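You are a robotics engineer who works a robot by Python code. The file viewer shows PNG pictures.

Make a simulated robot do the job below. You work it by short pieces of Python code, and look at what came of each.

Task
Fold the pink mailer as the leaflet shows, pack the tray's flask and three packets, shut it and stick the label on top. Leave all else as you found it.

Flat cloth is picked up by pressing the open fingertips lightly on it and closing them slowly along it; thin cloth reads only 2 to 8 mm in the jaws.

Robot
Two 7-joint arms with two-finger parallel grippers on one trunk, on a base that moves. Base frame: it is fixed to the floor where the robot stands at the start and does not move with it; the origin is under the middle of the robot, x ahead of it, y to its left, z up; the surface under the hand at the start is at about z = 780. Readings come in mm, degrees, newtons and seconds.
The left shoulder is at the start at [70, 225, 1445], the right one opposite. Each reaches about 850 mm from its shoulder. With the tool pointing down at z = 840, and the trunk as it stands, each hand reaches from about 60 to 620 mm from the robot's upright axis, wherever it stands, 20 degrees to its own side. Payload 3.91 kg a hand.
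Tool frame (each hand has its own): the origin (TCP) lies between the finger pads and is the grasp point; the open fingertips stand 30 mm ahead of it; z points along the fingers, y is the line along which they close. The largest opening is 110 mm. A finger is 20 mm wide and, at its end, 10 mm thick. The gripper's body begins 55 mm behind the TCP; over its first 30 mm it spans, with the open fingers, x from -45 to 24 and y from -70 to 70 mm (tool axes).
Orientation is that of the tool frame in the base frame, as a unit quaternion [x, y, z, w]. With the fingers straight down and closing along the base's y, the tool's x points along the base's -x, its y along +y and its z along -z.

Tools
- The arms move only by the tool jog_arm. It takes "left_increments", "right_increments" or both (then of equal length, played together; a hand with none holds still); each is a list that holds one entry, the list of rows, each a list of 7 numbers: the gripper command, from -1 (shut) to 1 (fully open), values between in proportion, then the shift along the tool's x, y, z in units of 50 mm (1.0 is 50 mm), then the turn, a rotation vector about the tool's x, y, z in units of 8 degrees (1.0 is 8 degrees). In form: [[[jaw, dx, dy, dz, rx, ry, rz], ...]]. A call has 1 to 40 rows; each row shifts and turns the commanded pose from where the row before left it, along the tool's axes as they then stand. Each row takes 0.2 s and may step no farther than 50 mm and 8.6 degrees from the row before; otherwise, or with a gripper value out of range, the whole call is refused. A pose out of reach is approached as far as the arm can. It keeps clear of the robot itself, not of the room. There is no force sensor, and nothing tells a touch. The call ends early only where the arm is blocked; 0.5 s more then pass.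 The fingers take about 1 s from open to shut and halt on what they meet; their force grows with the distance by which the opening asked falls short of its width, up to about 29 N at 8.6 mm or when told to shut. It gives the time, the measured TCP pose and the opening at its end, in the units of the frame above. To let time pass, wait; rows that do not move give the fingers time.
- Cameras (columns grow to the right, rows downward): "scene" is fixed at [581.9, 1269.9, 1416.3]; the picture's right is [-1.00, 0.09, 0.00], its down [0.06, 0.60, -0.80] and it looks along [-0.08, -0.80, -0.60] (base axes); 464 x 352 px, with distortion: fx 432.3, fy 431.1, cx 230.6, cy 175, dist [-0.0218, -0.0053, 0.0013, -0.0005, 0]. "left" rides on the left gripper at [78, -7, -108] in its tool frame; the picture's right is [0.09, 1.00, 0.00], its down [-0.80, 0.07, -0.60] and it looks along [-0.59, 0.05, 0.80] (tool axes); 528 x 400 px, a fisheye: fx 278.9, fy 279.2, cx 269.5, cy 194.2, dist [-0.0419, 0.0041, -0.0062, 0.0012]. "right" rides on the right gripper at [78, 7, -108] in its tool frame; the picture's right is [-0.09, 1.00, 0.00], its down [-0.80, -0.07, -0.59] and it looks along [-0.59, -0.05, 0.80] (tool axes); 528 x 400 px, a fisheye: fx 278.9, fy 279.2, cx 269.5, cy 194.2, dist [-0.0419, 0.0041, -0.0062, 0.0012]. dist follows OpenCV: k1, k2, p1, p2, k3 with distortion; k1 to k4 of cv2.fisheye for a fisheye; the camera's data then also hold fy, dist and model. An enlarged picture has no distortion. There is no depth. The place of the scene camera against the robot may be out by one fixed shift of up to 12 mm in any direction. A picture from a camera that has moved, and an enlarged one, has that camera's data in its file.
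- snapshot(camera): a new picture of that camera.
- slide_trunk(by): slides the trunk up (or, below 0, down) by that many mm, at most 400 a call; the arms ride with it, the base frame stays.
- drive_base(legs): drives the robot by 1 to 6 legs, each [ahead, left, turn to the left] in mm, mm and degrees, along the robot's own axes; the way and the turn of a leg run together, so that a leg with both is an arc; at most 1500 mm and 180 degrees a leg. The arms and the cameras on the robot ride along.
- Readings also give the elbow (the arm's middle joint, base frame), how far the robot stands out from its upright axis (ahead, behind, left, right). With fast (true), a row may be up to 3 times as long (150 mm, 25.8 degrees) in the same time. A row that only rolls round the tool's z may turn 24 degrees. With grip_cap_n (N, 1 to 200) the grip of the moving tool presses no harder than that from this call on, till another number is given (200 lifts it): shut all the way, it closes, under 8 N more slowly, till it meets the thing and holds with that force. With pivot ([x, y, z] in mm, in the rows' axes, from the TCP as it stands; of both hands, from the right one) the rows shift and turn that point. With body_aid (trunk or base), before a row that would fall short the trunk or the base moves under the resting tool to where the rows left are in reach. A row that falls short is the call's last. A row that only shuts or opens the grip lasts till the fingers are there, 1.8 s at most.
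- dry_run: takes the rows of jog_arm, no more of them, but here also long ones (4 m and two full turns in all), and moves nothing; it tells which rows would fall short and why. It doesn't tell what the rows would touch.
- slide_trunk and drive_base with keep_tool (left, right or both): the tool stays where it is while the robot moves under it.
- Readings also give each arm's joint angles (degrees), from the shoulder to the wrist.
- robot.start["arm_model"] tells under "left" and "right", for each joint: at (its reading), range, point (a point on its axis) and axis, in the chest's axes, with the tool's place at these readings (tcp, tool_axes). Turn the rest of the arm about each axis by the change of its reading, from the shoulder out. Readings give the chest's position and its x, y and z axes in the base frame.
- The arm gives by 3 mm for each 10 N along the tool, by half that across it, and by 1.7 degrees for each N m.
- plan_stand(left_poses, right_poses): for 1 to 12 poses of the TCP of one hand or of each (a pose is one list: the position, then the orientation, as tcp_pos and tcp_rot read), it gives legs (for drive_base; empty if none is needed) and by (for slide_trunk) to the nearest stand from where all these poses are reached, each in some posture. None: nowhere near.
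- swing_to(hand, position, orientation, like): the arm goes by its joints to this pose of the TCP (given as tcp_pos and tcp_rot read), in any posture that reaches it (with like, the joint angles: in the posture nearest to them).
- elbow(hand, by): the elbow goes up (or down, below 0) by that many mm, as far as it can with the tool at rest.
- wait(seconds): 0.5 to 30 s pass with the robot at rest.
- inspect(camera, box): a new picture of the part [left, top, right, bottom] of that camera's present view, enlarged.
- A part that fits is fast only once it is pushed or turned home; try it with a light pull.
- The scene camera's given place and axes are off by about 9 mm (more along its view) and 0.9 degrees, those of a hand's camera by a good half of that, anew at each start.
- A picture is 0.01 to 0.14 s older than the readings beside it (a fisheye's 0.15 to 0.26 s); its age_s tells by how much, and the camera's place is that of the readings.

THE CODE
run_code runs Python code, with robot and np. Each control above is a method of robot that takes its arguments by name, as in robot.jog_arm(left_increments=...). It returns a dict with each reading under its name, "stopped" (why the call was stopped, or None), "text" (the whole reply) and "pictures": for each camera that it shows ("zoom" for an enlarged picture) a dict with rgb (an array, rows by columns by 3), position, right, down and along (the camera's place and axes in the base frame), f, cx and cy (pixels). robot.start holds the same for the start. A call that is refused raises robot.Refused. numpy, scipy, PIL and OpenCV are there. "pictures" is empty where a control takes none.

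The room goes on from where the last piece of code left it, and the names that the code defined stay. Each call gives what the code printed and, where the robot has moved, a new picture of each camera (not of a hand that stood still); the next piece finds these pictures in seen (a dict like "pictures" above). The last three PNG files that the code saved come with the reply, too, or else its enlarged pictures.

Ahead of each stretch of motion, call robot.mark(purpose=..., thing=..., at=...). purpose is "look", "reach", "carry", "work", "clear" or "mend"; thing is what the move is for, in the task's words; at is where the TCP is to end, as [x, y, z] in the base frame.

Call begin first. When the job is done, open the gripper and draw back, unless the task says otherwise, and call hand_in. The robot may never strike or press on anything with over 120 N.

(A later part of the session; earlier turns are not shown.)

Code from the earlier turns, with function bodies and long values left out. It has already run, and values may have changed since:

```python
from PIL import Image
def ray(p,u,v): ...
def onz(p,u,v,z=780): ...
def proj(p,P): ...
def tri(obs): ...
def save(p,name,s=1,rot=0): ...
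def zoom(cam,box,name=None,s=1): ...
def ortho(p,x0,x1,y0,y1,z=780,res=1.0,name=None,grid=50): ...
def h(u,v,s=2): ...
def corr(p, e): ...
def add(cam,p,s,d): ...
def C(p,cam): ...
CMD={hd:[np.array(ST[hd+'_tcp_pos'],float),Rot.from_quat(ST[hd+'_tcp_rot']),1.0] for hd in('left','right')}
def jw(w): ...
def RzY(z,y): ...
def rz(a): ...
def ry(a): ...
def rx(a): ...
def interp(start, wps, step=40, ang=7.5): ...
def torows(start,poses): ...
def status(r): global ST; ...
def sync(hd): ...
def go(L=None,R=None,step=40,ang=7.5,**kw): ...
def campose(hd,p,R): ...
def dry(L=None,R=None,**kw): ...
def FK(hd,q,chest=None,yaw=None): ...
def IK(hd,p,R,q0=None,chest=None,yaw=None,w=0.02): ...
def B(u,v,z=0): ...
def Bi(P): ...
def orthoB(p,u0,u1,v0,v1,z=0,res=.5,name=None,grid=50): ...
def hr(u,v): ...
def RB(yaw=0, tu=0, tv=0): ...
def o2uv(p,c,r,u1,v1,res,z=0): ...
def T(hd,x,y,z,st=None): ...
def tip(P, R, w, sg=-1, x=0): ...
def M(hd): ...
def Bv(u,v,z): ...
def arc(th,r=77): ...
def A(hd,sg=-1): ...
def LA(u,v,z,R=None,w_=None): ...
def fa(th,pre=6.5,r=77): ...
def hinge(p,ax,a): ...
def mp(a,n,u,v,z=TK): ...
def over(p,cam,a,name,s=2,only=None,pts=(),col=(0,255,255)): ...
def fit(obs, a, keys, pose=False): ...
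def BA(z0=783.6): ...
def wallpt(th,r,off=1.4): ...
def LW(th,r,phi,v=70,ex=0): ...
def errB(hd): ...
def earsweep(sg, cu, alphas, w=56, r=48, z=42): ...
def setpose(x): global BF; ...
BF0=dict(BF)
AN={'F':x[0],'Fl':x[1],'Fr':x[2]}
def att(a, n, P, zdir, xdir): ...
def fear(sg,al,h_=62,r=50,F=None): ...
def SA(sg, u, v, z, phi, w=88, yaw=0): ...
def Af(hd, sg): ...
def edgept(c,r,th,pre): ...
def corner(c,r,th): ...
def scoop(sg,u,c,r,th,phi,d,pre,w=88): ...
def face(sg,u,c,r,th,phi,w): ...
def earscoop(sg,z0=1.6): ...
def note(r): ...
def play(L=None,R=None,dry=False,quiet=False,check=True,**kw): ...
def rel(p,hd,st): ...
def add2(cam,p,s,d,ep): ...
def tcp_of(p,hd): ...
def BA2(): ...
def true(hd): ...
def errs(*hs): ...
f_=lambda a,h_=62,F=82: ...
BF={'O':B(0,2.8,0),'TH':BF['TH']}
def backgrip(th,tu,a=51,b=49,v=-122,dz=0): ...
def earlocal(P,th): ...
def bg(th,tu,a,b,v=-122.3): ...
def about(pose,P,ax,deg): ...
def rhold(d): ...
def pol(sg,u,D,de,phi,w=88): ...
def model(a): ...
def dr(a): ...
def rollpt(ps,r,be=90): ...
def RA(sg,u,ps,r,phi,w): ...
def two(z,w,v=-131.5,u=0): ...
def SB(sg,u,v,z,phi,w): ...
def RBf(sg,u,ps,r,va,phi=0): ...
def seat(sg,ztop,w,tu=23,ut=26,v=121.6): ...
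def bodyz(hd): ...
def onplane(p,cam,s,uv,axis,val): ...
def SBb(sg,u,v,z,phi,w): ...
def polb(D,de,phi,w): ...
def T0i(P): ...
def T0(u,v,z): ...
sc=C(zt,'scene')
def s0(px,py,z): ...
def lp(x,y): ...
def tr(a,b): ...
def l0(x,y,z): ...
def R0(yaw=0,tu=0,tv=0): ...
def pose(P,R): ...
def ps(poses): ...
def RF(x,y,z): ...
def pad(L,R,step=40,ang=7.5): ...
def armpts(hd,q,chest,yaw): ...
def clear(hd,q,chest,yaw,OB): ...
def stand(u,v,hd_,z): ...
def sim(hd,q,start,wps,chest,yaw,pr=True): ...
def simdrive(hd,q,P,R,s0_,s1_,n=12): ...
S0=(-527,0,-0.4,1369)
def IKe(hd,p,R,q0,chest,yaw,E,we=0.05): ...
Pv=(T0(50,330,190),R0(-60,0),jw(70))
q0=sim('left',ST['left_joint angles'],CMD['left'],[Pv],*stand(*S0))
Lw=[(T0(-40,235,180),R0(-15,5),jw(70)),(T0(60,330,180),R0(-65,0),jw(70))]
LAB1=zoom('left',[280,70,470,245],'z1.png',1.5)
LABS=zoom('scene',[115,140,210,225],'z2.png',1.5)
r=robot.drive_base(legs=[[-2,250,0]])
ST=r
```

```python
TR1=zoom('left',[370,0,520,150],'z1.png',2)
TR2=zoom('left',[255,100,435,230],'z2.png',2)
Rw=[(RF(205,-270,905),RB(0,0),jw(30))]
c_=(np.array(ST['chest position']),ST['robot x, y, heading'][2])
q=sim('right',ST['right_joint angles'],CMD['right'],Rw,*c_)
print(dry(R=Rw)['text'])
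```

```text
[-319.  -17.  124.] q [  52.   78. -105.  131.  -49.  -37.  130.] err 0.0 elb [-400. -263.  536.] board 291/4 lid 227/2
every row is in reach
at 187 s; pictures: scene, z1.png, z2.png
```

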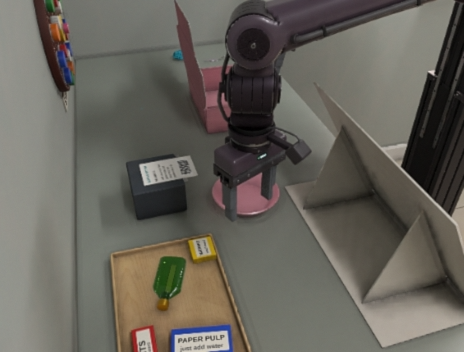

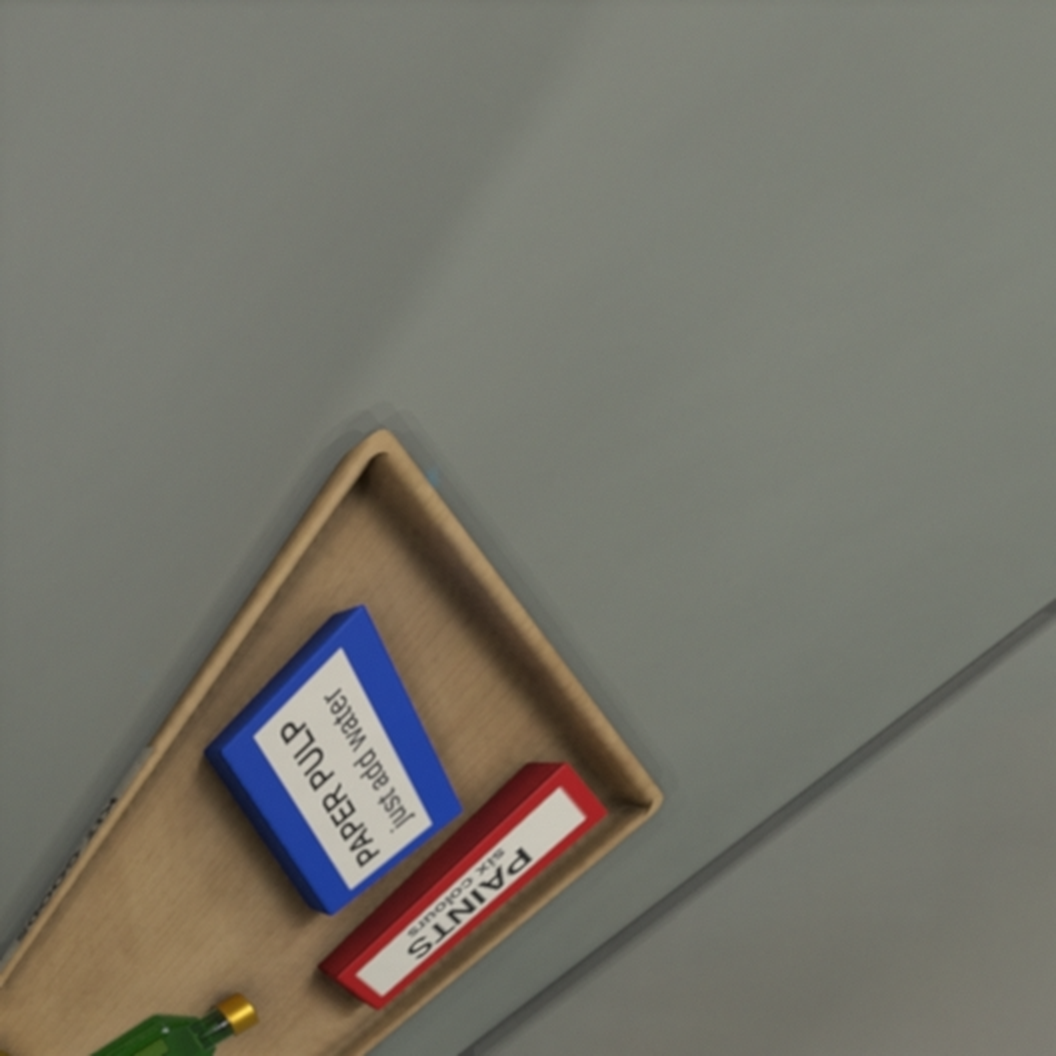

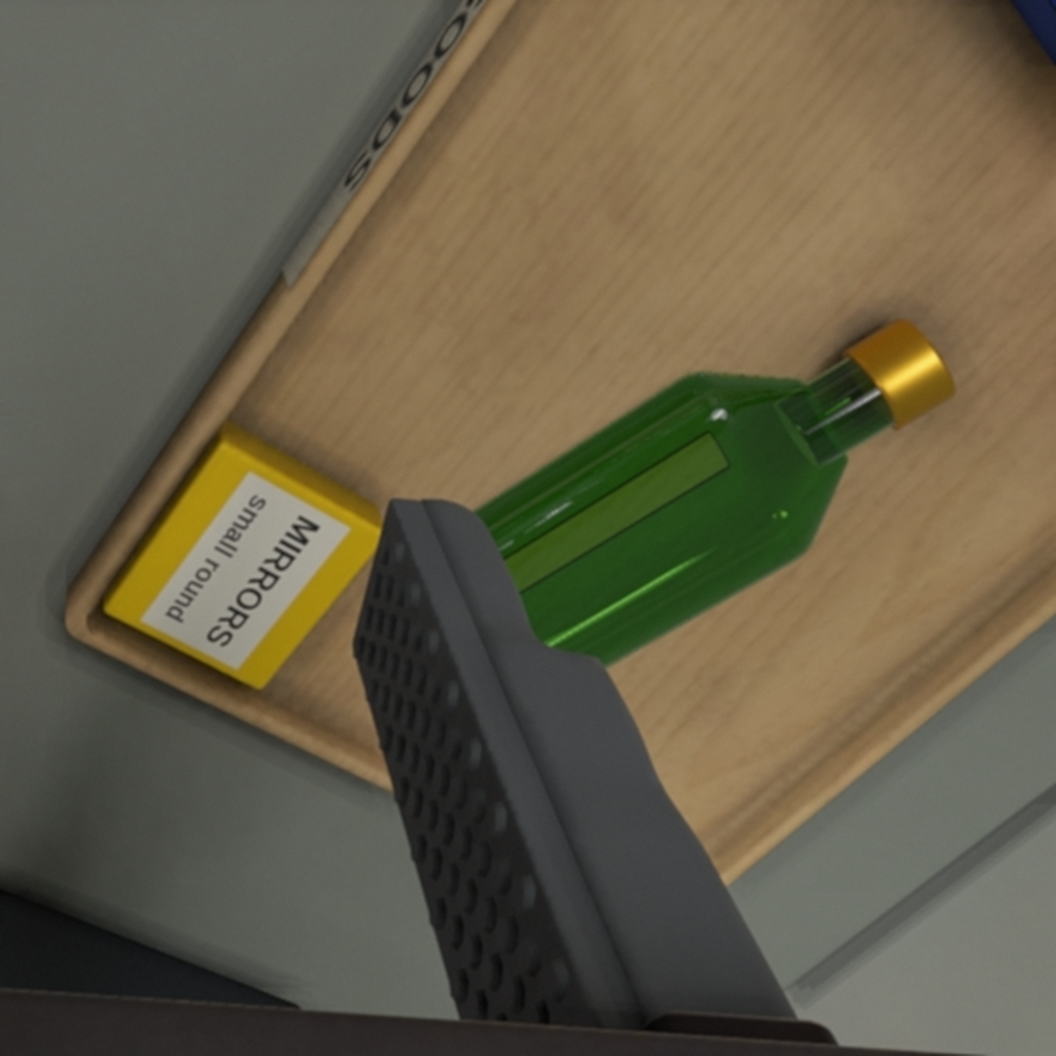

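```python
robot.mark(purpose="clear",thing="folded mailer",at=list(Rw[-1][0]))
r=go(R=Rw)
a=C(TR1,'left'); b=C(TR2,'left')
def t2(p,x,y):
    X,e=tri([(p,*h(*x,2)),(sc,*h(*y,2))]); return np.round(T0i(X),1),np.round(e[0],1)
print('Y',t2(b,(106,607),(614,130)),t2(b,(260,689),(504,152)),t2(b,(220,438),(643,219)),t2(b,(381,533),(527,238)))
print('Ybot',t2(b,(226,420),(641,246)))
print('tray',t2(b,(76,628),(617,122)))
print('Bl',t2(a,(331,913),(422,594)),t2(a,(220,753),(713,571)))
print('R',t2(a,(379,1009),(223,598)),t2(a,(336,974),(329,573)))
print('cap',t2(b,(903,373),(381,462)), 'strip',t2(b,(718,452),(406,403)))
```

```text
left [501.2 741.3 962.7] err [ 0.4 -1.1  1.9] [0.2 0.  0. ] w 70.2 J [  79   38 -100   56  -71    2   45]
right [235.   89.8 906.5] err [-0.5  0.7  1.5] [ 0.3 -0.3 -0.3] w 30.2 J [  49   79 -103  131  -48  -38  128]
t 188.4 stopped None base [-12.1, 320.7, 9.6] chest [-13.5, 318.5, 1370.2]
Y (array([114.4, 503.4,  20.6]), np.float64(0.9)) (array([158.8, 501.4,  19. ]), np.float64(0.7)) (array([114.3, 551.1,  19.7]), np.float64(1.2)) (array([158.5, 549.2,  19.6]), np.float64(2.0))
Ybot (array([116.4, 551.7,   6.7]), np.float64(0.0))
tray (array([111.9, 493.8,  16.2]), np.float64(0.4))
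Bl (array([221.9, 687.9,  22.9]), np.float64(1.3)) (array([130.2, 704.2,  22.5]), np.float64(0.3))
R (array([284.1, 671.4,  22.7]), np.float64(0.8)) (array([249.9, 671.6,  22.1]), np.float64(1.2))
cap (array([227. , 633.2,  20.5]), np.float64(1.5)) strip (array([215.1, 600.4,   7.6]), np.float64(0.3))
at 188 s; pictures: scene, right
```

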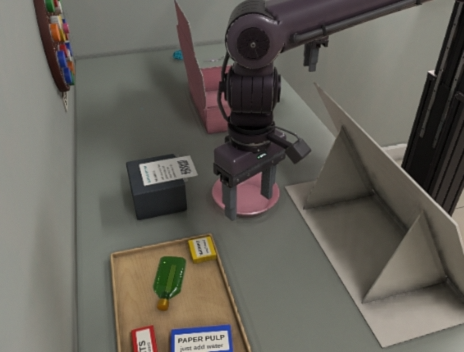

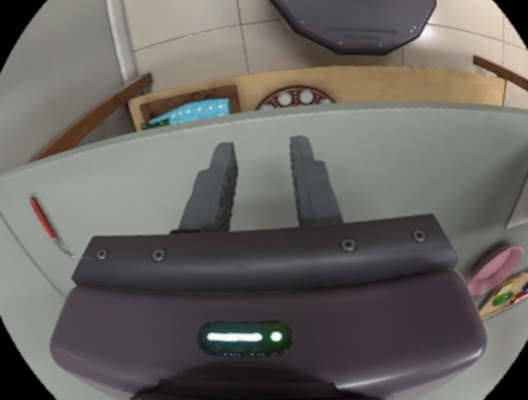

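```python
zb=zoom('right',[250,0,528,130],'z1.png',2)
rr=C(seen['right'],'right')
def RFi(P):
    a_,b_,hd=ST['robot x, y, heading']; return rz(-hd).apply(np.array(P)-[a_,b_,0])
pts=[(268,2),(297,35),(336,52),(385,53),(420,37),(437,5)]
for z in (100,150,200,250,300):
    P=[RFi(onz(rr,*q,z)) for q in pts]; print(z,[tuple(np.round(p[:2]).astype(int).tolist()) for p in P],[int(np.hypot(*p[:2])) for p in P])
for z in (150,200,250): print('shelf',z,[np.round(T0i(onz(rr,*q,z))[:2]) for q in [(142,93),(330,66),(500,77)]])
print('legs',[np.round(T0i(onz(rr,*q,0))[:2]) for q in [(148,77),(476,58)]])
```

```text
100 [(75, -247), (197, -167), (260, -43), (260, 134), (188, 277), (48, 357)] [258, 258, 263, 292, 334, 359]
150 [(78, -248), (193, -172), (253, -55), (253, 112), (185, 248), (53, 323)] [259, 258, 259, 277, 308, 327]
200 [(81, -248), (190, -177), (246, -66), (246, 91), (182, 219), (57, 290)] [261, 259, 255, 262, 284, 295]
250 [(84, -249), (186, -182), (239, -78), (239, 70), (178, 189), (62, 256)] [262, 260, 251, 249, 260, 263]
300 [(88, -249), (182, -187), (232, -90), (232, 49), (175, 160), (66, 223)] [264, 261, 248, 237, 237, 232]
shelf 150 [array([-228., -450.]), array([-222.,  175.]), array([-227.,  937.])]
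shelf 200 [array([-238., -425.]), array([-232.,  164.]), array([-236.,  883.])]
shelf 250 [array([-247., -399.]), array([-242.,  154.]), array([-246.,  829.])]
legs [array([-258., -483.]), array([-268.,  908.])]
at 188 s; pictures: z1.png
```

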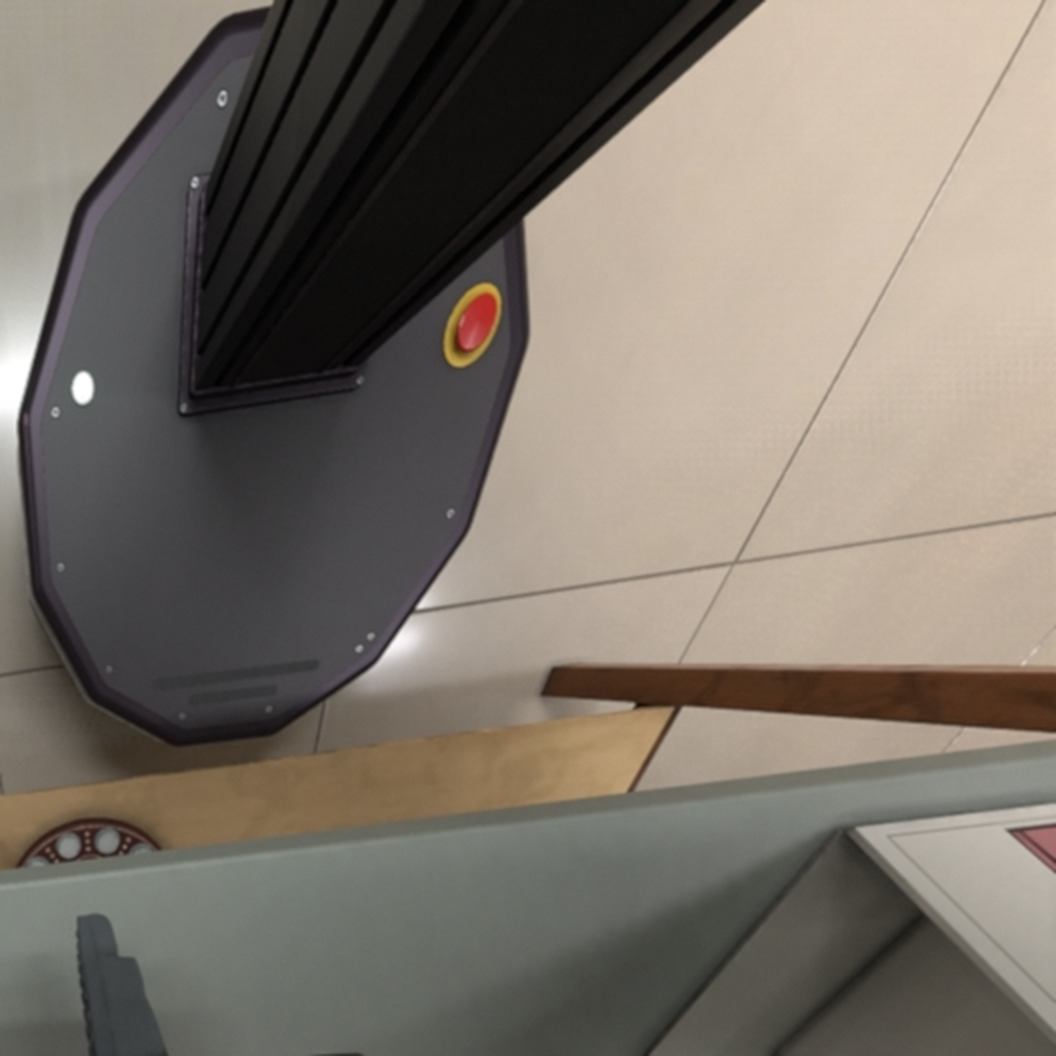

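```python
def oz(p,x,z): return np.round(T0i(onz(p,*h(*x,2),780.8+z))[:2],1)
Bl=np.array([oz(a,x,22.5) for x in [(331,913),(220,753),(362,605),(464,812)]]); print('blue',Bl,Bl.mean(0),np.linalg.norm(Bl-np.roll(Bl,1,0),axis=1))
Rd=np.array([oz(a,x,22.5) for x in [(379,1009),(336,974),(569,763),(608,813)]]); print('red',Rd,Rd.mean(0),np.linalg.norm(Rd-np.roll(Rd,1,0),axis=1))
print('red foot',[oz(a,x,6) for x in [(318,966),(528,766)]],'blue foot',[oz(a,x,6) for x in [(205,750),(309,904),(336,612)]])
print('tray',[oz(a,x,16) for x in [(384,441),(654,799)]],[oz(b,x,16) for x in [(76,628),(385,780),(490,15),(730,868),(1050,590)]])
for z in (19,21): print('flask',z,[oz(b,x,z) for x in [(478,510),(695,374),(607,664),(810,548),(930,352)]])
Image.fromarray(np.hstack([ortho(a,0,1,0,1,grid=0)[:0]]) if False else a['rgb']).size
BFs=dict(BF); BF.update(O=BF0['O'].copy(),TH=BF0['TH'])
i1=orthoB(sc,95,320,480,760,z=20,res=.3,grid=20); i2=orthoB(b,95,320,480,760,z=20,res=.3,grid=20)
BF.update(BFs)
Image.fromarray(np.vstack([i1,i2])).save('z1.png')
```

```text
blue [[220.9 688.8]
 [130.  704.3]
 [139.5 757.6]
 [232.9 741.1]] [180.8 722.9] [53.7 92.2 54.1 94.8]
red [[283.4 672. ]
 [248.3 672.3]
 [251.7 771. ]
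 [284.6 770.6]] [267.  721.5] [98.6 35.1 98.8 32.9]
red foot [array([250.7, 672. ]), array([252.3, 769.9])] blue foot [array([130.4, 705.7]), array([220.4, 688.9]), array([140.2, 758.8])]
tray [array([114.1, 786.4]), array([301.8, 785.8])] [array([112.2, 493.2]), array([203.8, 492.9]), array([110.7, 643. ]), array([302.8, 515.1]), array([301. , 615.1])]
flask 19 [array([172. , 565.9]), array([190. , 612.6]), array([225.2, 549.4]), array([242.2, 595.7]), array([227.7, 640. ])]
flask 21 [array([170.9, 566.5]), array([188.7, 612.9]), array([223.7, 550.2]), array([240.6, 596.1]), array([226.2, 640. ])]
at 188 s; pictures: z1.png
```

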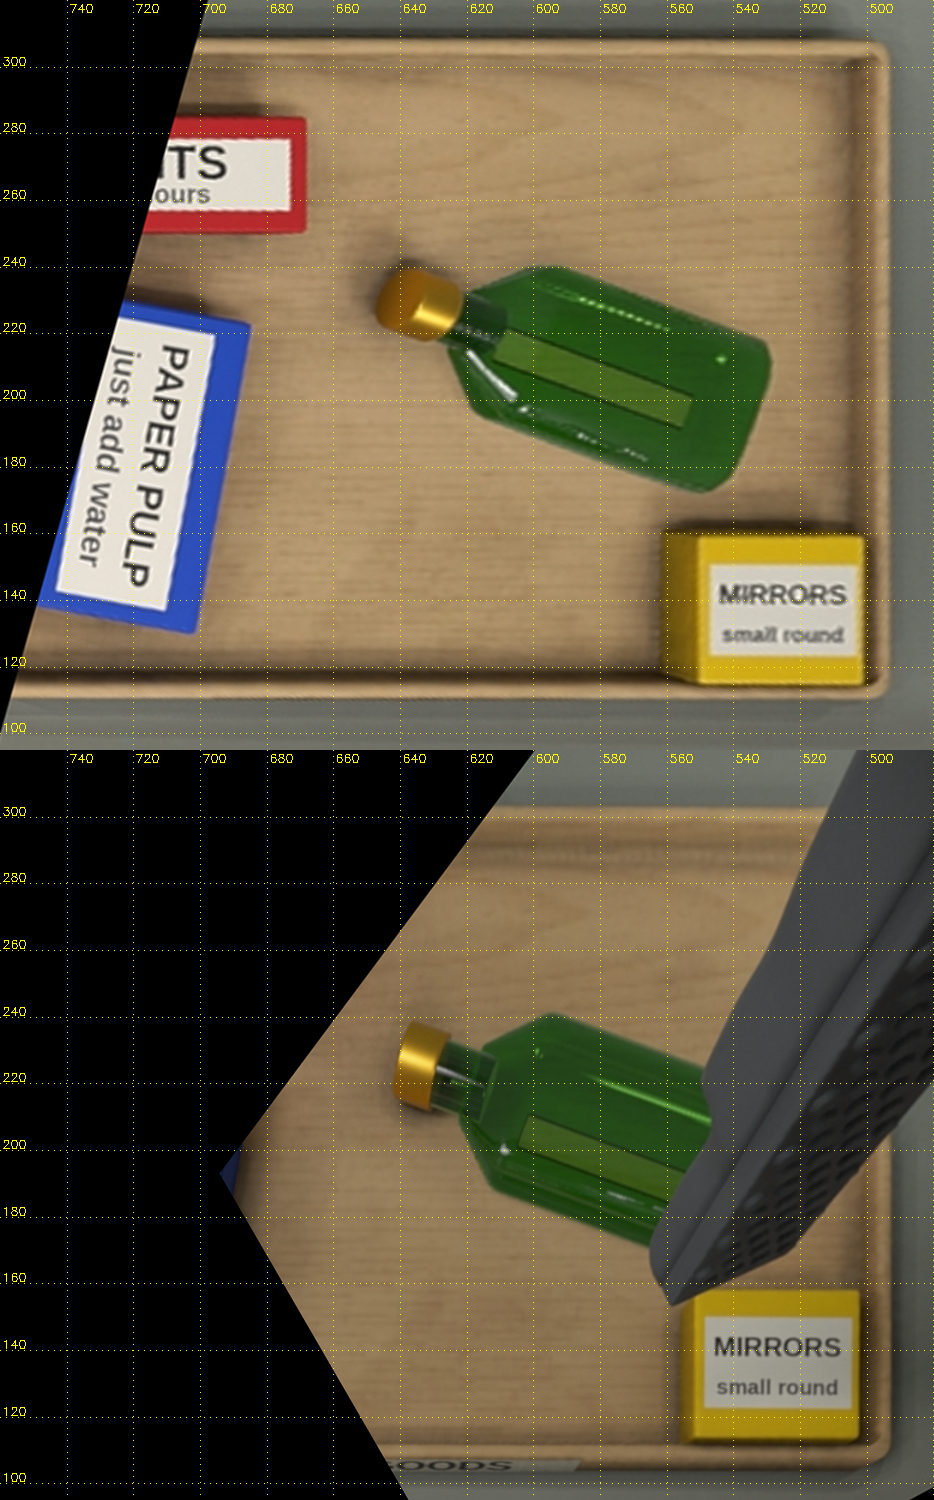

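```python
def armpts(hd,q,chest,yaw):
    P,R,J=FK(hd,q,chest,yaw)
    segs=[(J[1],J[3],55),(J[3],J[5],50),(J[5],P+R.apply([0,0,-90]),48),(P+R.apply([60,0,-120]),P+R.apply([85,0,-112]),25),(P+R.apply([-10,-33,-85]),P+R.apply([-10,33,-85]),33)]
    return [(a+(b-a)*t,r,k) for k,(a,b,r) in enumerate(segs) for t in np.linspace(0,1,9)],J
Sn=(-520,255,-0.75,1370)
for hd_,va,zc in ((-65,445,1240),(-60,430,1250)):
    S2=(-520,va,hd_,1370);S3=(-520,va,hd_,zc); c3=stand(*S3)
    print('shoulder',np.round(T0i(FK('left',[0]*7,*c3)[2][1])))
    Pv=CMD['left']
    q=simdrive('left',ST['left_joint angles'],*Pv[:2],Sn,S2,20); q=simdrive('left',q,*Pv[:2],S2,S3)
    Y=-90; m1=(T0(70,380,135),R0(-90),0); m2=(T0(-60,180,130),RB(-90),0)
    seq=[(T0(206,577,100),R0(-110),0),(T0(206,577,39),R0(-110),0),(T0(206,577,100),R0(-110),0),m1,m2,(B(0,-45,120),RB(Y),0),(B(10,-45,36),RB(Y),0),(B(0,-45,120),RB(Y),0),m2,m1,
     (T0(255,700,80),R0(-90),0),(T0(267,715,38),R0(-90),0),(T0(255,700,80),R0(-90),0),m1,m2,(B(-45,-35,120),RB(Y),0),(B(-45,-35,35),RB(Y),0),(B(-45,-35,120),RB(Y),0),m2,m1,
     (T0(180,715,90),R0(-100),0),(T0(180,723,38),R0(-100),0),(T0(180,715,90),R0(-100),0),m1,m2,(B(0,62,120),RB(Y),0),(B(4,62,35),RB(Y),0)]
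    q=sim('left',q,list(Pv),seq,*c3)
```

```text
shoulder [-288.  476.  460.]
drive q [  68.  123. -112.  105.  -48.    2.   71.] 0.0 elb [-108.  713.  637.] board 131/4
drive q [ 64. 136. -87. 114. -68.  10.  71.] 0.0 elb [-160.  734.  548.] board 131/4
[206. 577. 100.] q [ 51. 106. -89.  73. -57.  20.  18.] err 0.0 elb [-43. 647. 501.] board 153/4 lid 365/4
[206. 577.  39.] q [ 50. 100. -98.  68. -46.  22.  22.] err 0.0 elb [-27. 625. 477.] board 148/0 lid 393/1
[206. 577. 100.] q [ 50. 106. -88.  73. -57.  20.  18.] err 0.0 elb [-43. 646. 502.] board 155/0 lid 397/1
[ 70. 380. 135.] q [ 60. 102. -76. 109. -73.   1.  73.] err 0.0 elb [-33. 634. 485.] board 141/4 lid 172/2
[-60. 180. 130.] q [ 82.  64. -92. 106. -82.  -6. 105.] err 0.0 elb [ 11. 453. 439.] board 98/3 lid 32/4
[-54. -63. 120.] q [  87.    4. -121.   21.  -75.   28.   85.] err 0.0 elb [-158.  206.  435.] board 122/0 lid 27/4
[-44. -64.  36.] q [  78.   -1. -145.   16.  -53.   46.  102.] err 1.9 elb [-178.  207.  384.] board 127/0 lid 11/4
[-54. -63. 120.] q [  92.    6. -133.   33.  -65.   36.   98.] err 0.0 elb [-143.  213.  458.] board 137/0 lid 16/4
[-60. 180. 130.] q [ 111.   59. -130.  108.  -66.    4.  110.] err 0.0 elb [  6. 435. 510.] board 109/3 lid 29/4
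[ 70. 380. 135.] q [ 101.  102. -110.  107.  -82.   -5.   70.] err 0.0 elb [-37. 641. 444.] board 98/3 lid 32/4
[255. 700.  80.] q [  85.   94. -138.   35.  -53.   41.   20.] err 0.0 elb [-20. 612. 446.] board 121/0 lid 206/2
[267. 715.  38.] q [  29.   86. -121.   32.    2.   55.   69.] err 0.1 elb [-13. 594. 423.] board 114/0 lid 417/0
[255. 700.  80.] q [ 32.  96. -98.  43. -37.  46.  36.] err 0.0 elb [-19. 612. 469.] board 130/0 lid 429/0
[ 70. 380. 135.] q [ 44. 103. -63. 109. -69.   3.  74.] err 0.0 elb [-32. 628. 503.] board 141/4 lid 172/2
[-60. 180. 130.] q [ 82.  64. -92. 106. -82.  -6. 105.] err 0.0 elb [ 11. 453. 439.] board 98/3 lid 32/4
[-99. -52. 120.] q [  86.   13. -100.   40.  -80.    5.   91.] err 0.0 elb [-118.  230.  435.] board 121/0 lid 45/4
[-99. -52.  35.] q [  77.    5. -105.   25.  -71.    9.   86.] err 0.0 elb [-156.  216.  388.] board 122/0 lid 65/4
[-99. -52. 120.] q [  86.   13. -100.   40.  -80.    6.   92.] err 0.0 elb [-118.  229.  436.] board 125/0 lid 67/4
[-60. 180. 130.] q [ 85.  64. -96. 106. -81.  -5. 105.] err 0.0 elb [ 12. 452. 445.] board 109/3 lid 39/4
[ 70. 380. 135.] q [ 84. 101. -96. 108. -78.  -2.  71.] err 0.0 elb [-35. 639. 462.] board 98/3 lid 32/4
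[180. 715.  90.] q [  75.  116. -113.   64.  -59.   21.    8.] err 0.0 elb [-83. 696. 482.] board 138/1 lid 210/2
[180. 723.  38.] q [  83.  111. -130.   58.  -49.   25.   11.] err 0.0 elb [-68. 681. 459.] board 133/1 lid 460/0
[180. 715.  90.] q [  75.  116. -113.   64.  -59.   21.    8.] err 0.0 elb [-83. 696. 482.] board 140/1 lid 461/0
[ 70. 380. 135.] q [ 83. 101. -96. 108. -78.  -2.  71.] err 0.0 elb [-35. 639. 463.] board 139/0 lid 172/2
[-60. 180. 130.] q [ 84.  64. -94. 106. -81.  -5. 105.] err 0.0 elb [ 12. 453. 443.] board 98/3 lid 32/4
[-52.  44. 120.] q [ 85.  38. -96.  71. -80.  -1.  97.] err 0.0 elb [-29. 324. 437.] board 123/0 lid 28/4
[-48.  44.  35.] q [  77.   34. -100.   63.  -70.   -2.   93.] err 0.0 elb [-43. 312. 400.] board 95/0 lid 16/4
shoulder [-291.  482.  470.]
drive q [  68.  118. -109.  104.  -50.    1.   70.] 0.0 elb [-111.  719.  628.] board 131/4
drive q [ 67. 129. -87. 113. -71.   7.  70.] 0.0 elb [-158.  742.  538.] board 131/4
[206. 577. 100.] q [ 56. 100. -88.  70. -62.  16.  14.] err 0.0 elb [-45. 654. 489.] board 153/4 lid 365/4
[206. 577.  39.] q [ 52.  93. -95.  65. -51.  19.  18.] err 0.0 elb [-31. 631. 467.] board 145/0 lid 394/1
[206. 577. 100.] q [ 55. 100. -87.  70. -62.  16.  14.] err 0.0 elb [-45. 653. 489.] board 153/0 lid 397/1
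[ 70. 380. 135.] q [ 64.  95. -79. 106. -75.  -2.  71.] err 0.0 elb [-33. 636. 477.] board 141/4 lid 172/2
[-60. 180. 130.] q [ 80.  58. -91. 103. -82.  -7. 103.] err 0.0 elb [  7. 454. 439.] board 98/3 lid 32/4
[-54. -63. 120.] q [  87.   -3. -134.   21.  -68.   39.   92.] err 0.0 elb [-171.  208.  441.] board 125/0 lid 27/4
[-44. -64.  36.] q [  77.   -5. -145.   15.  -52.   44.  102.] err 6.3 elb [-180.  214.  389.] board 132/0 lid 13/4
[-54. -63. 120.] q [  89.   -2. -137.   26.  -64.   41.   97.] err 2.2 elb [-162.  211.  452.] board 141/0 lid 17/4
[-60. 180. 130.] q [ 110.   52. -131.  107.  -63.    5.  111.] err 0.0 elb [ -1. 429. 525.] board 109/3 lid 29/4
[ 70. 380. 135.] q [ 123.   97. -133.  105.  -81.   -6.   69.] err 0.0 elb [-37. 641. 447.] board 98/3 lid 32/4
[255. 700.  80.] q [  87.   88. -145.   35.  -48.   44.   25.] err 0.0 elb [-20. 611. 453.] board 112/0 lid 206/2
[267. 715.  38.] q [  45.   80. -129.   27.  -10.   56.   58.] err 0.0 elb [-19. 595. 414.] board 111/0 lid 418/0
[255. 700.  80.] q [  70.   87. -126.   34.  -50.   43.   23.] err 0.0 elb [-20. 610. 449.] board 126/0 lid 429/0
[ 70. 380. 135.] q [  86.   95. -100.  106.  -77.   -3.   70.] err 0.0 elb [-34. 638. 467.] board 141/4 lid 172/2
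[-60. 180. 130.] q [ 85.  58. -98. 104. -79.  -5. 104.] err 0.0 elb [  7. 452. 453.] board 98/3 lid 32/4
[-99. -52. 120.] q [  86.    6. -105.   36.  -78.   10.   91.] err 0.0 elb [-133.  227.  444.] board 132/1 lid 45/4
[-99. -52.  35.] q [  76.   -5. -120.   17.  -67.   22.   89.] err 0.0 elb [-186.  211.  391.] board 136/0 lid 65/4
[-99. -52. 120.] q [  88.    5. -111.   38.  -75.   15.   94.] err 0.0 elb [-133.  227.  452.] board 139/0 lid 67/4
[-60. 180. 130.] q [  93.   57. -108.  105.  -75.   -2.  106.] err 0.0 elb [  7. 447. 473.] board 109/3 lid 39/4
[ 70. 380. 135.] q [  96.   95. -108.  106.  -78.   -4.   70.] err 0.0 elb [-35. 639. 463.] board 98/3 lid 32/4
[180. 715.  90.] q [  86.  111. -116.   60.  -65.   15.    3.] err 0.0 elb [-87. 702. 467.] board 128/1 lid 210/2
[180. 723.  38.] q [  92.  105. -135.   55.  -53.   22.    8.] err 0.0 elb [-70. 684. 453.] board 128/1 lid 469/0
[180. 715.  90.] q [  86.  111. -116.   60.  -65.   15.    3.] err 0.0 elb [-87. 702. 468.] board 133/1 lid 471/0
[ 70. 380. 135.] q [  94.   95. -107.  106.  -78.   -4.   70.] err 0.0 elb [-35. 638. 464.] board 129/1 lid 172/2
[-60. 180. 130.] q [  91.   57. -105.  104.  -76.   -3.  105.] err 0.0 elb [  7. 449. 467.] board 98/3 lid 32/4
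[-52.  44. 120.] q [  89.   31. -105.   70.  -75.    5.   98.] err 0.0 elb [-38. 320. 460.] board 137/1 lid 28/4
[-48.  44.  35.] q [  80.   27. -109.   60.  -66.    4.   95.] err 0.0 elb [-53. 305. 418.] board 111/0 lid 16/4
at 188 s; pictures: none, as the robot has not moved
```

```python
def arc(u,v,hd_):
    x,y,h0=ST['robot x, y, heading']; d=T0(u,v,0)[:2]-[x,y]; th=BF0['TH']+hd_-h0
    dl=rz(-h0-th/2).apply([*d,0])[:2]; s=np.sinc(np.radians(th)/2/np.pi); return [float(dl[0]/s),float(dl[1]/s),float(th)]
leg=arc(-521,425,-65); print(leg)
robot.mark(purpose="reach",thing="tray's flask",at=list(CMD['left'][0]))
r=robot.drive_base(legs=[leg],keep_tool='left'); ST=r
for hd in ('left','right'): sync(hd)
print(r['text']); print(np.round(T0i(np.r_[ST['robot x, y, heading'][:2],0])),np.round(T0i(ST['left_tcp_pos'])),np.round(T0i(ST['left_elbow'])))
```

```text
[-97.80261547142834, 150.12361184758268, -64.21056587584334]
clock: 197.7
left_tcp_pos: [493.0, 746.1, 961.8]
left_tcp_rot: [0.456, 0.89, 0.0, -0.002]
left_grip_width: 70.2
left_joint angles: [66.2, 123.1, -112.6, 103.3, -45.8, 3.6, 68.4]
left_elbow: [301.8, 827.3, 1425.0]
right_tcp_pos: [-141.8, 155.7, 907.6]
right_tcp_rot: [0.459, 0.889, -0.001, 0.002]
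right_grip_width: 30.2
right_joint angles: [49.0, 78.4, -102.6, 130.2, -48.5, -37.8, 128.6]
right_elbow: [-390.0, 76.3, 1316.8]
trunk travel left (down, up): [-867.0, 73.0]
robot x, y, heading: [-50.0, 480.3, -54.0]
stands out: [298.0, 265.0, 651.0, 583.0]
chest position: [-48.0, 482.0, 1371.9]
chest axes: [[0.5898, -0.8075, -0.0012], [0.8075, 0.5898, -0.0008], [0.0014, -0.0005, 1.0]]
[-529.  419. -781.] [ 53. 582. 181.] [-120.  697.  644.]
at 198 s; pictures: scene, right, left
```

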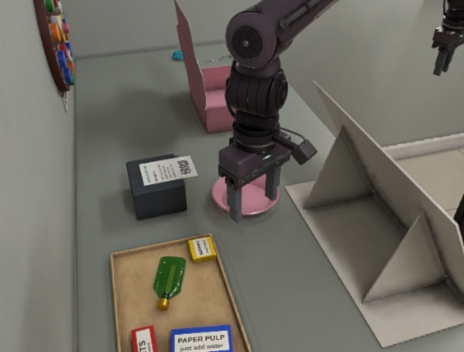

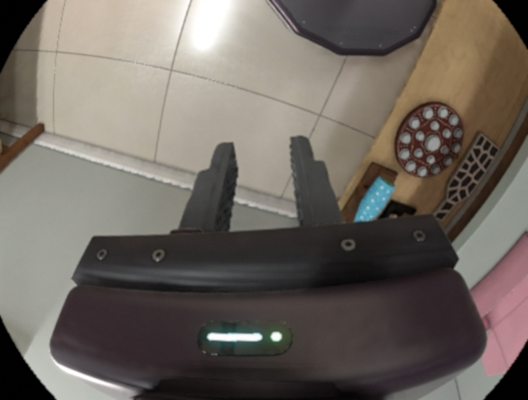

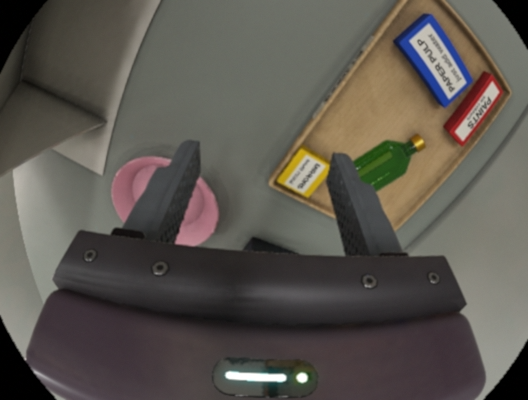

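```python
cl=C(seen['left'],'left')
print('check',[np.round(T0i(onz(cl,*q,780.8+z))[:2]) for q,z in [((272,184),16),((509,93),16),((418,143),20.5),((461,144),22.5)]])
def now(): return (np.array(ST['chest position']),ST['robot x, y, heading'][2])
Lw=[(T0(206,577,215),R0(-110),jw(68))]
q=sim('left',ST['left_joint angles'],CMD['left'],Lw,*now())
robot.mark(purpose="reach",thing="tray's flask",at=list(T0(206,577,39)))
r=go(L=Lw)
print(np.round(T0i(ST['left_elbow'])))
```

```text
check [array([112., 492.]), array([303., 781.]), array([225., 632.]), array([280., 671.])]
[206. 577. 215.] q [ 55. 103. -95.  67. -56.  22.  15.] err 0.0 elb [-48. 624. 620.] board 144/4 lid 370/4
left [643.9 768.1 996. ] err [-0.5 -0.3  0.2] [-0.  -0.3  0.1] w 68.2 J [ 52 104 -94  69 -54  22  16]
right [-141.7  155.8  907.7] err [0.1 0.1 0.1] [0. 0. 0.] w 30.2 J [  49   79 -103  130  -48  -38  128]
t 200.2 stopped None base [-50.0, 480.2, -53.9] chest [-49.0, 482.6, 1371.7]
[-49. 624. 624.]
at 200 s; pictures: scene, left
```

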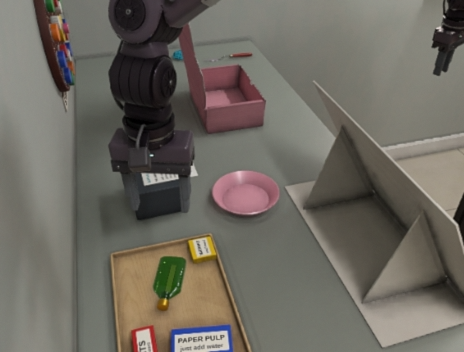

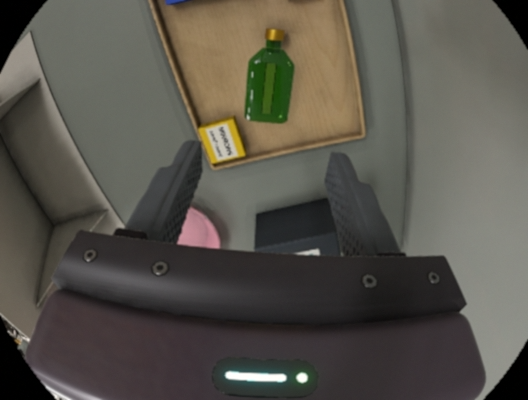

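```python
zf=zoom('left',[190,15,330,175])
def ortho0(p,u0,u1,v0,v1,z,res=.3,grid=20):
    BFs=dict(BF); BF.update(O=BF0['O'].copy(),TH=BF0['TH'])
    try: return orthoB(p,u0,u1,v0,v1,z=z,res=res,grid=grid)
    finally: BF.update(BFs)
Image.fromarray(ortho0(C(zf,'left'),100,270,485,655,20,res=.2,grid=10)).save('z1.png')
zs=zoom('scene',[160,5,290,140],'z2.png',2)
print(AN)
```

```text
{'F': np.float64(85.64542166232312), 'Fl': 90, 'Fr': np.float64(80.91346584839658), 'Bl': 90, 'Rl': 2.7, 'Il': 2.7, 'Br': np.float64(82.18469055951012), 'B': np.float64(85.01702441218532), 'L': 0, 'Sl': 88, 'Pl': 180, 'Pr': np.float64(37.368232752456365), 'Sr': np.float64(39.86596321819659)}
at 200 s; pictures: z1.png, z2.png
```

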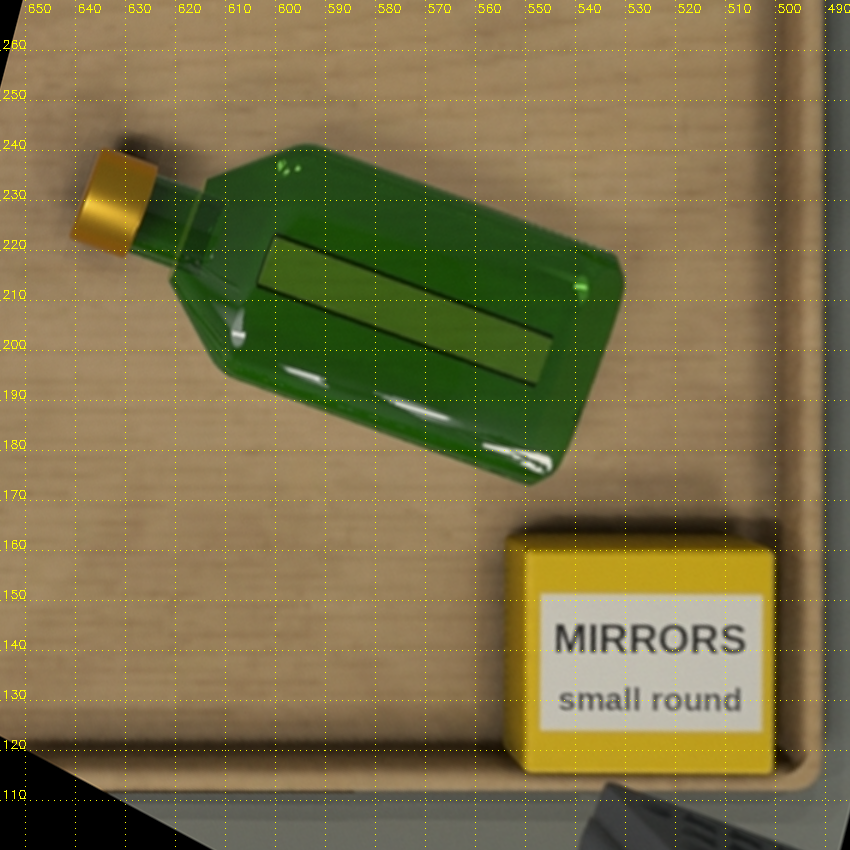

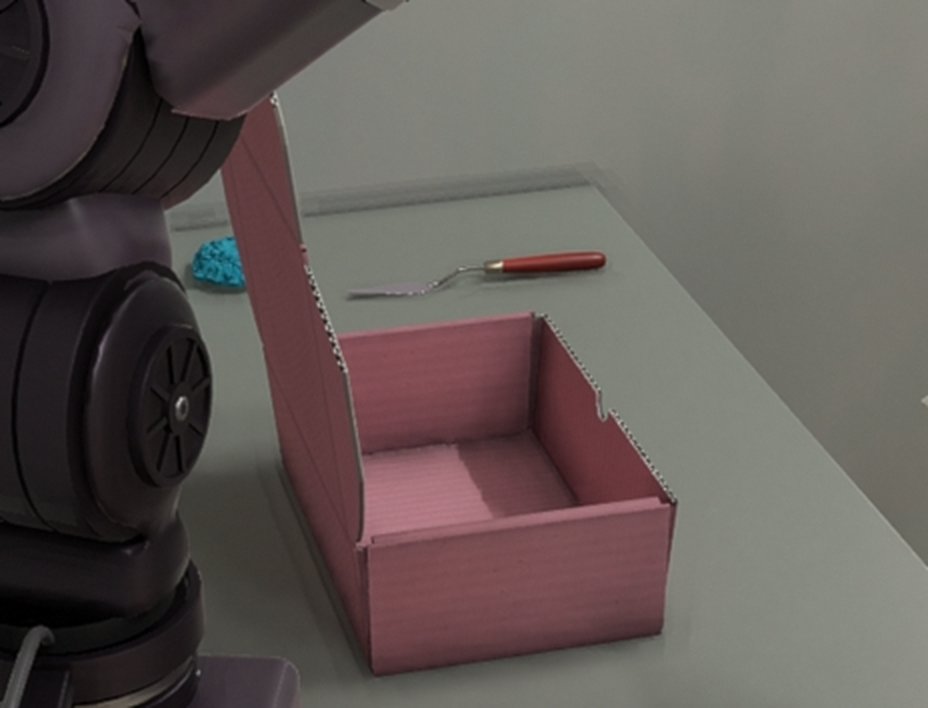

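```python
r=robot.slide_trunk(by=-148); ST=r
for hd in ('left','right'): CMD[hd][0]=CMD[hd][0]+[0,0,-148]
print(np.round(T0i(ST['left_tcp_pos']),1),np.round(T0i(ST['left_elbow'])),ST['chest position'],ST['left_joint angles'])
print(np.round(T0i(true('left')[0]),1))
zf=zoom('left',[170,40,370,240],'z1.png',1.5)
```

```text
[205.8 577.7  65.9] [-48. 627. 473.] [-48.2, 482.4, 1222.3] [53.3, 104.1, -94.0, 68.2, -54.5, 21.7, 15.2]
[208.5 577.4  66.9]
at 203 s; pictures: scene, right, left, z1.png
```

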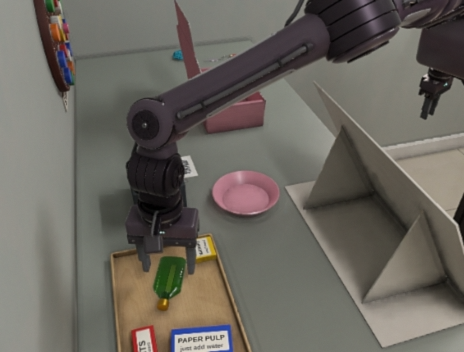

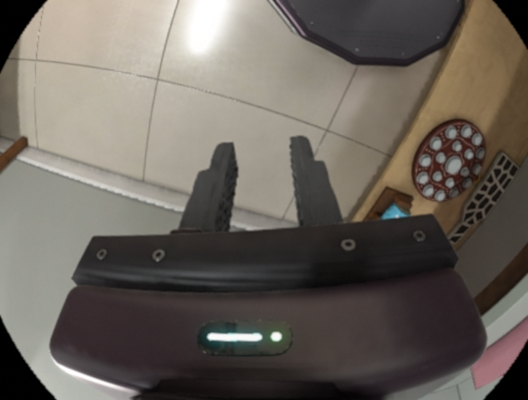

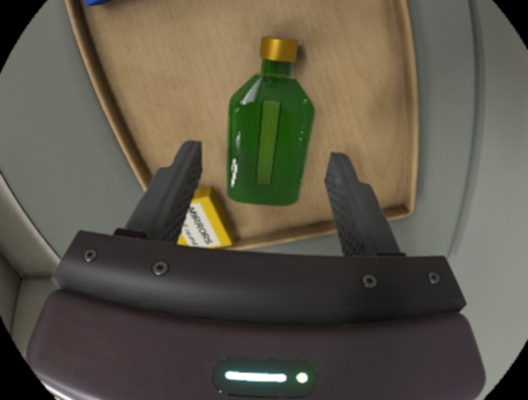

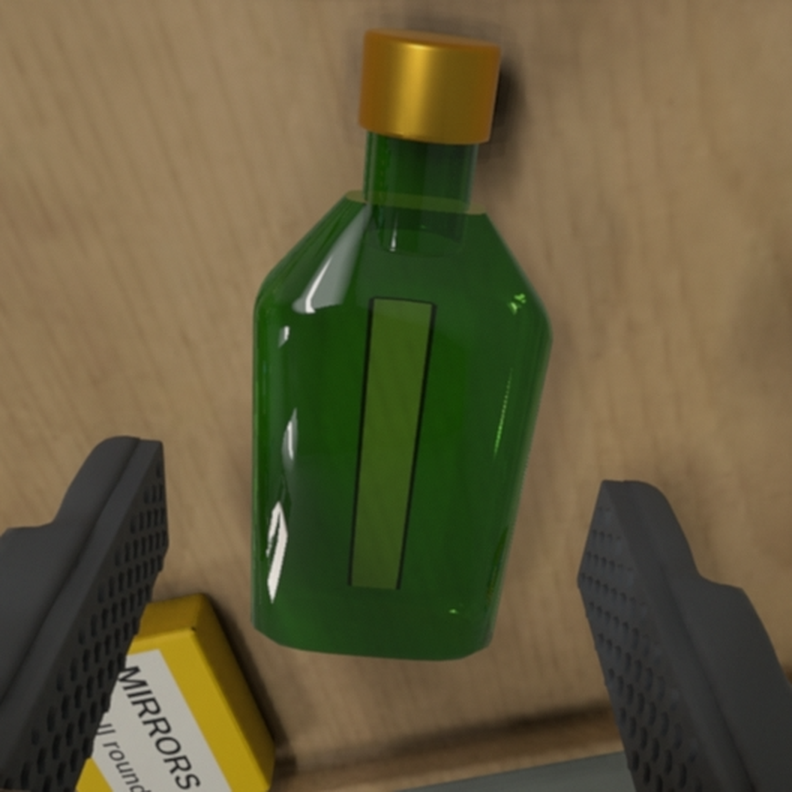

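```python
G=T0(205.5,575,40); Rg=R0(-109.5)
r=go(L=[(G,Rg,jw(62),1),(G,Rg,-1,1)],grip_cap_n=20)
w=ST['left_grip_width']
assert 44<w<52,w
Y=-90
Lw=[(T0(203,572,75),Rg,-1,1),(T0(180,535,115),R0(-107),-1),(T0(70,380,140),R0(-98),-1),(T0(-50,200,135),RB(-91),-1),(T0(-62,110,130),RB(Y),-1),(B(-2,-45,118),RB(Y),-1)]
q=sim('left',ST['left_joint angles'],CMD['left'],Lw+[(B(10,-45,37),RB(Y),-1)],*now())
print(dry(L=Lw+[(B(10,-45,37),RB(Y),-1)])['text'])
```

```text
left [644.  768.3 819.3] err [-0.2  2.  -1.5] [0. 0. 0.] w 49.6 J [ 52 101 -98  66 -49  23  18]
right [-142.7  156.5  758.2] err [-0.9  0.8 -1.4] [0. 0. 0.] w 30.2 J [  50   79 -104  130  -48  -38  129]
t 204.0 stopped None base [-50.0, 480.2, -53.9] chest [-47.9, 482.3, 1222.2]
[203. 572.  75.] q [ 53. 105. -91.  69. -57.  21.  16.] err 0.0 elb [-50. 628. 476.] board 141/0 lid 392/2
[180. 535. 115.] q [ 55. 110. -84.  81. -65.  15.  22.] err 0.0 elb [-65. 644. 491.] board 146/0 lid 349/2
[ 70. 380. 140.] q [ 61. 105. -75. 109. -76.   3.  62.] err 0.0 elb [-52. 630. 474.] board 138/4 lid 172/2
[-50. 200. 135.] q [  98.   71. -108.  112.  -80.   -1.  102.] err 0.4 elb [  4. 476. 453.] board 97/3 lid 35/4
[-62. 110. 130.] q [  96.   53. -107.   96.  -78.    2.  106.] err 0.0 elb [ -5. 384. 457.] board 120/3 lid 34/4
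[-56. -63. 118.] q [  91.   13. -115.   38.  -76.   20.   90.] err 0.0 elb [-122.  214.  441.] board 128/0 lid 29/4
[-44. -64.  37.] q [  81.    5. -127.   20.  -66.   31.   89.] err 0.0 elb [-161.  196.  384.] board 125/0 lid 10/4
every row is in reach
at 204 s; pictures: scene, left
```

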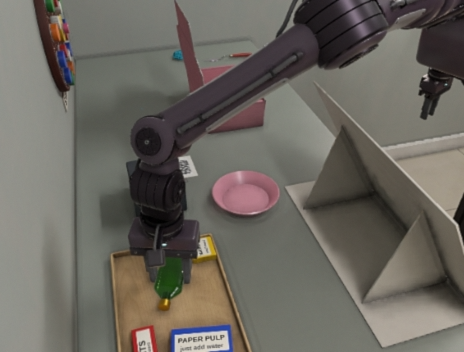

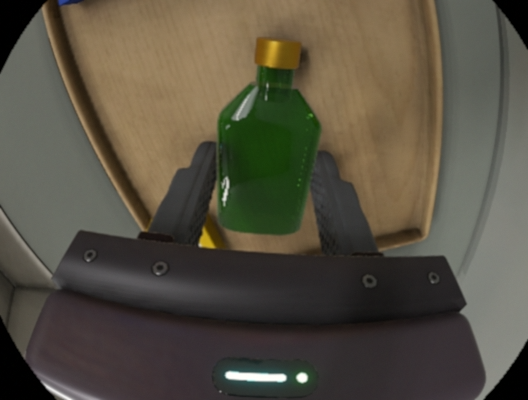

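```python
la=C(LAB1,'left'); ls=C(LABS,'scene')
def t3(x,y):
    X,e=tri([(la,*h(*x,1.5)),(ls,*h(*y,1.5))]); return np.round(T0i(X),1),np.round(e[0],1)
print('near-left',t3((214,271),(569,222)),'near-right',t3((52,494),(520,97)),'far-left',t3((522,463),(235,284)))
print('peel bar',t3((318,275),(508,256)),'body',t3((636,441),(163,342)),t3((285,197),(502,437)))
for z in (88,92,96): print(z,np.round(T0i(onz(ls,*h(203,152,1.5),780.8+z)),1))
```

```text
near-left (array([107.7, 370.8,  72.2]), np.float64(0.2)) near-right (array([109.3, 293.9,  72.2]), np.float64(0.1)) far-left (array([222. , 374.1,  73.3]), np.float64(0.2))
peel bar (array([131.4, 383.6,  72.3]), np.float64(0.2)) body (array([247.6, 395.2,  70.8]), np.float64(0.5)) (array([140.6, 392.9,   0.4]), np.float64(0.3))
88 [224.3 318.   88. ]
92 [224.4 323.5  92. ]
96 [224.4 329.1  96. ]
at 204 s; pictures: none, as the robot has not moved
```

```python
Lw=[(T0(203,572,75),Rg,-1,1),(T0(170,525,122),R0(-107),-1),(T0(60,375,138),R0(-98),-1),(T0(-45,205,135),RB(-91),-1),(T0(-62,110,132),RB(Y),-1),(B(-2,-45,125),RB(Y),-1)]
robot.mark(purpose="carry",thing="flask",at=list(B(10,-45,37)))
r=go(L=Lw,step=45)
print(np.round(T0i(ST['left_elbow']))); errs('left')
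AN.update(Fl=90,Fr=90,Bl=90,Br=90,Sl=88,Sr=87,Pl=180,Pr=180,L=0)
over(seen['left'],'left',AN,'z1.png',2)
```

```text
left [502.1  90.7 905.8] err [ 0.4 -0.6  0.3] [-0.3 -0.  -0.1] w 49.5 J [  94   16 -119   44  -72   23   94]
right [-144.   156.4  758. ] err [-2.2  0.7 -1.6] [0. 0. 0.] w 30.2 J [  49   78 -104  130  -48  -38  128]
t 208.8 stopped None base [-50.0, 480.2, -53.9] chest [-49.3, 479.5, 1226.0]
[-109.  218.  457.]
left at [ -1.1 -43.9 125.7] err [0.9 1.1 0.7] [-0.2  0.  -0.2] read err [ 0.3 -0.6  0.3] w 49.5
at 209 s; pictures: scene, left, z1.png
```

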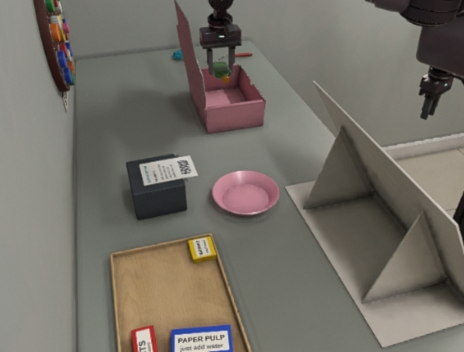

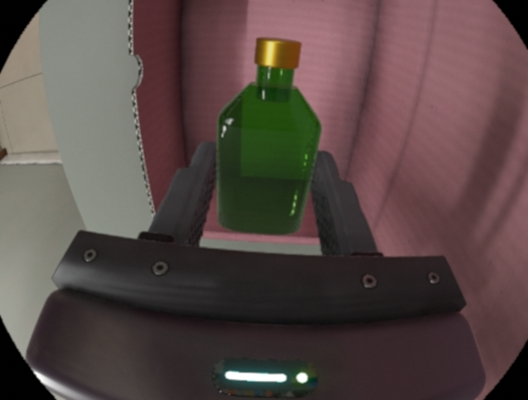

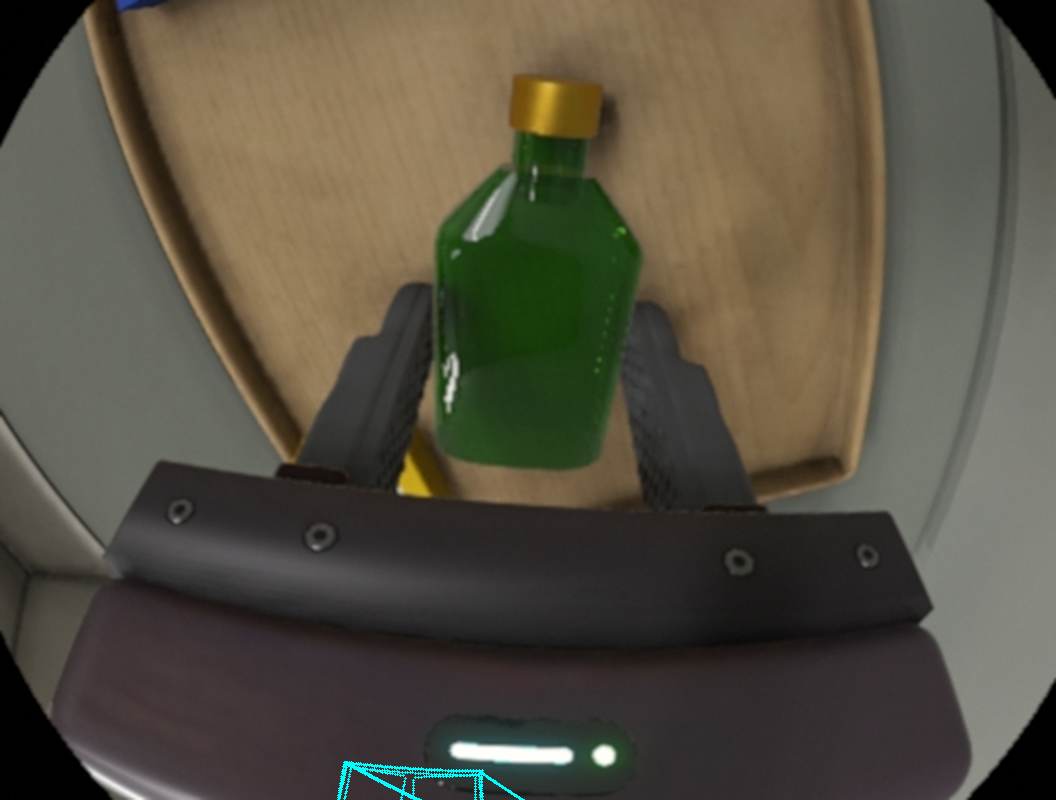

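```python
over(seen['left'],'left',AN,'z1.png',2)
zs=zoom('scene',[165,10,280,135]); over(zs,'scene',AN,'z2.png',2)
```

```text
at 209 s; pictures: z1.png, z2.png
```

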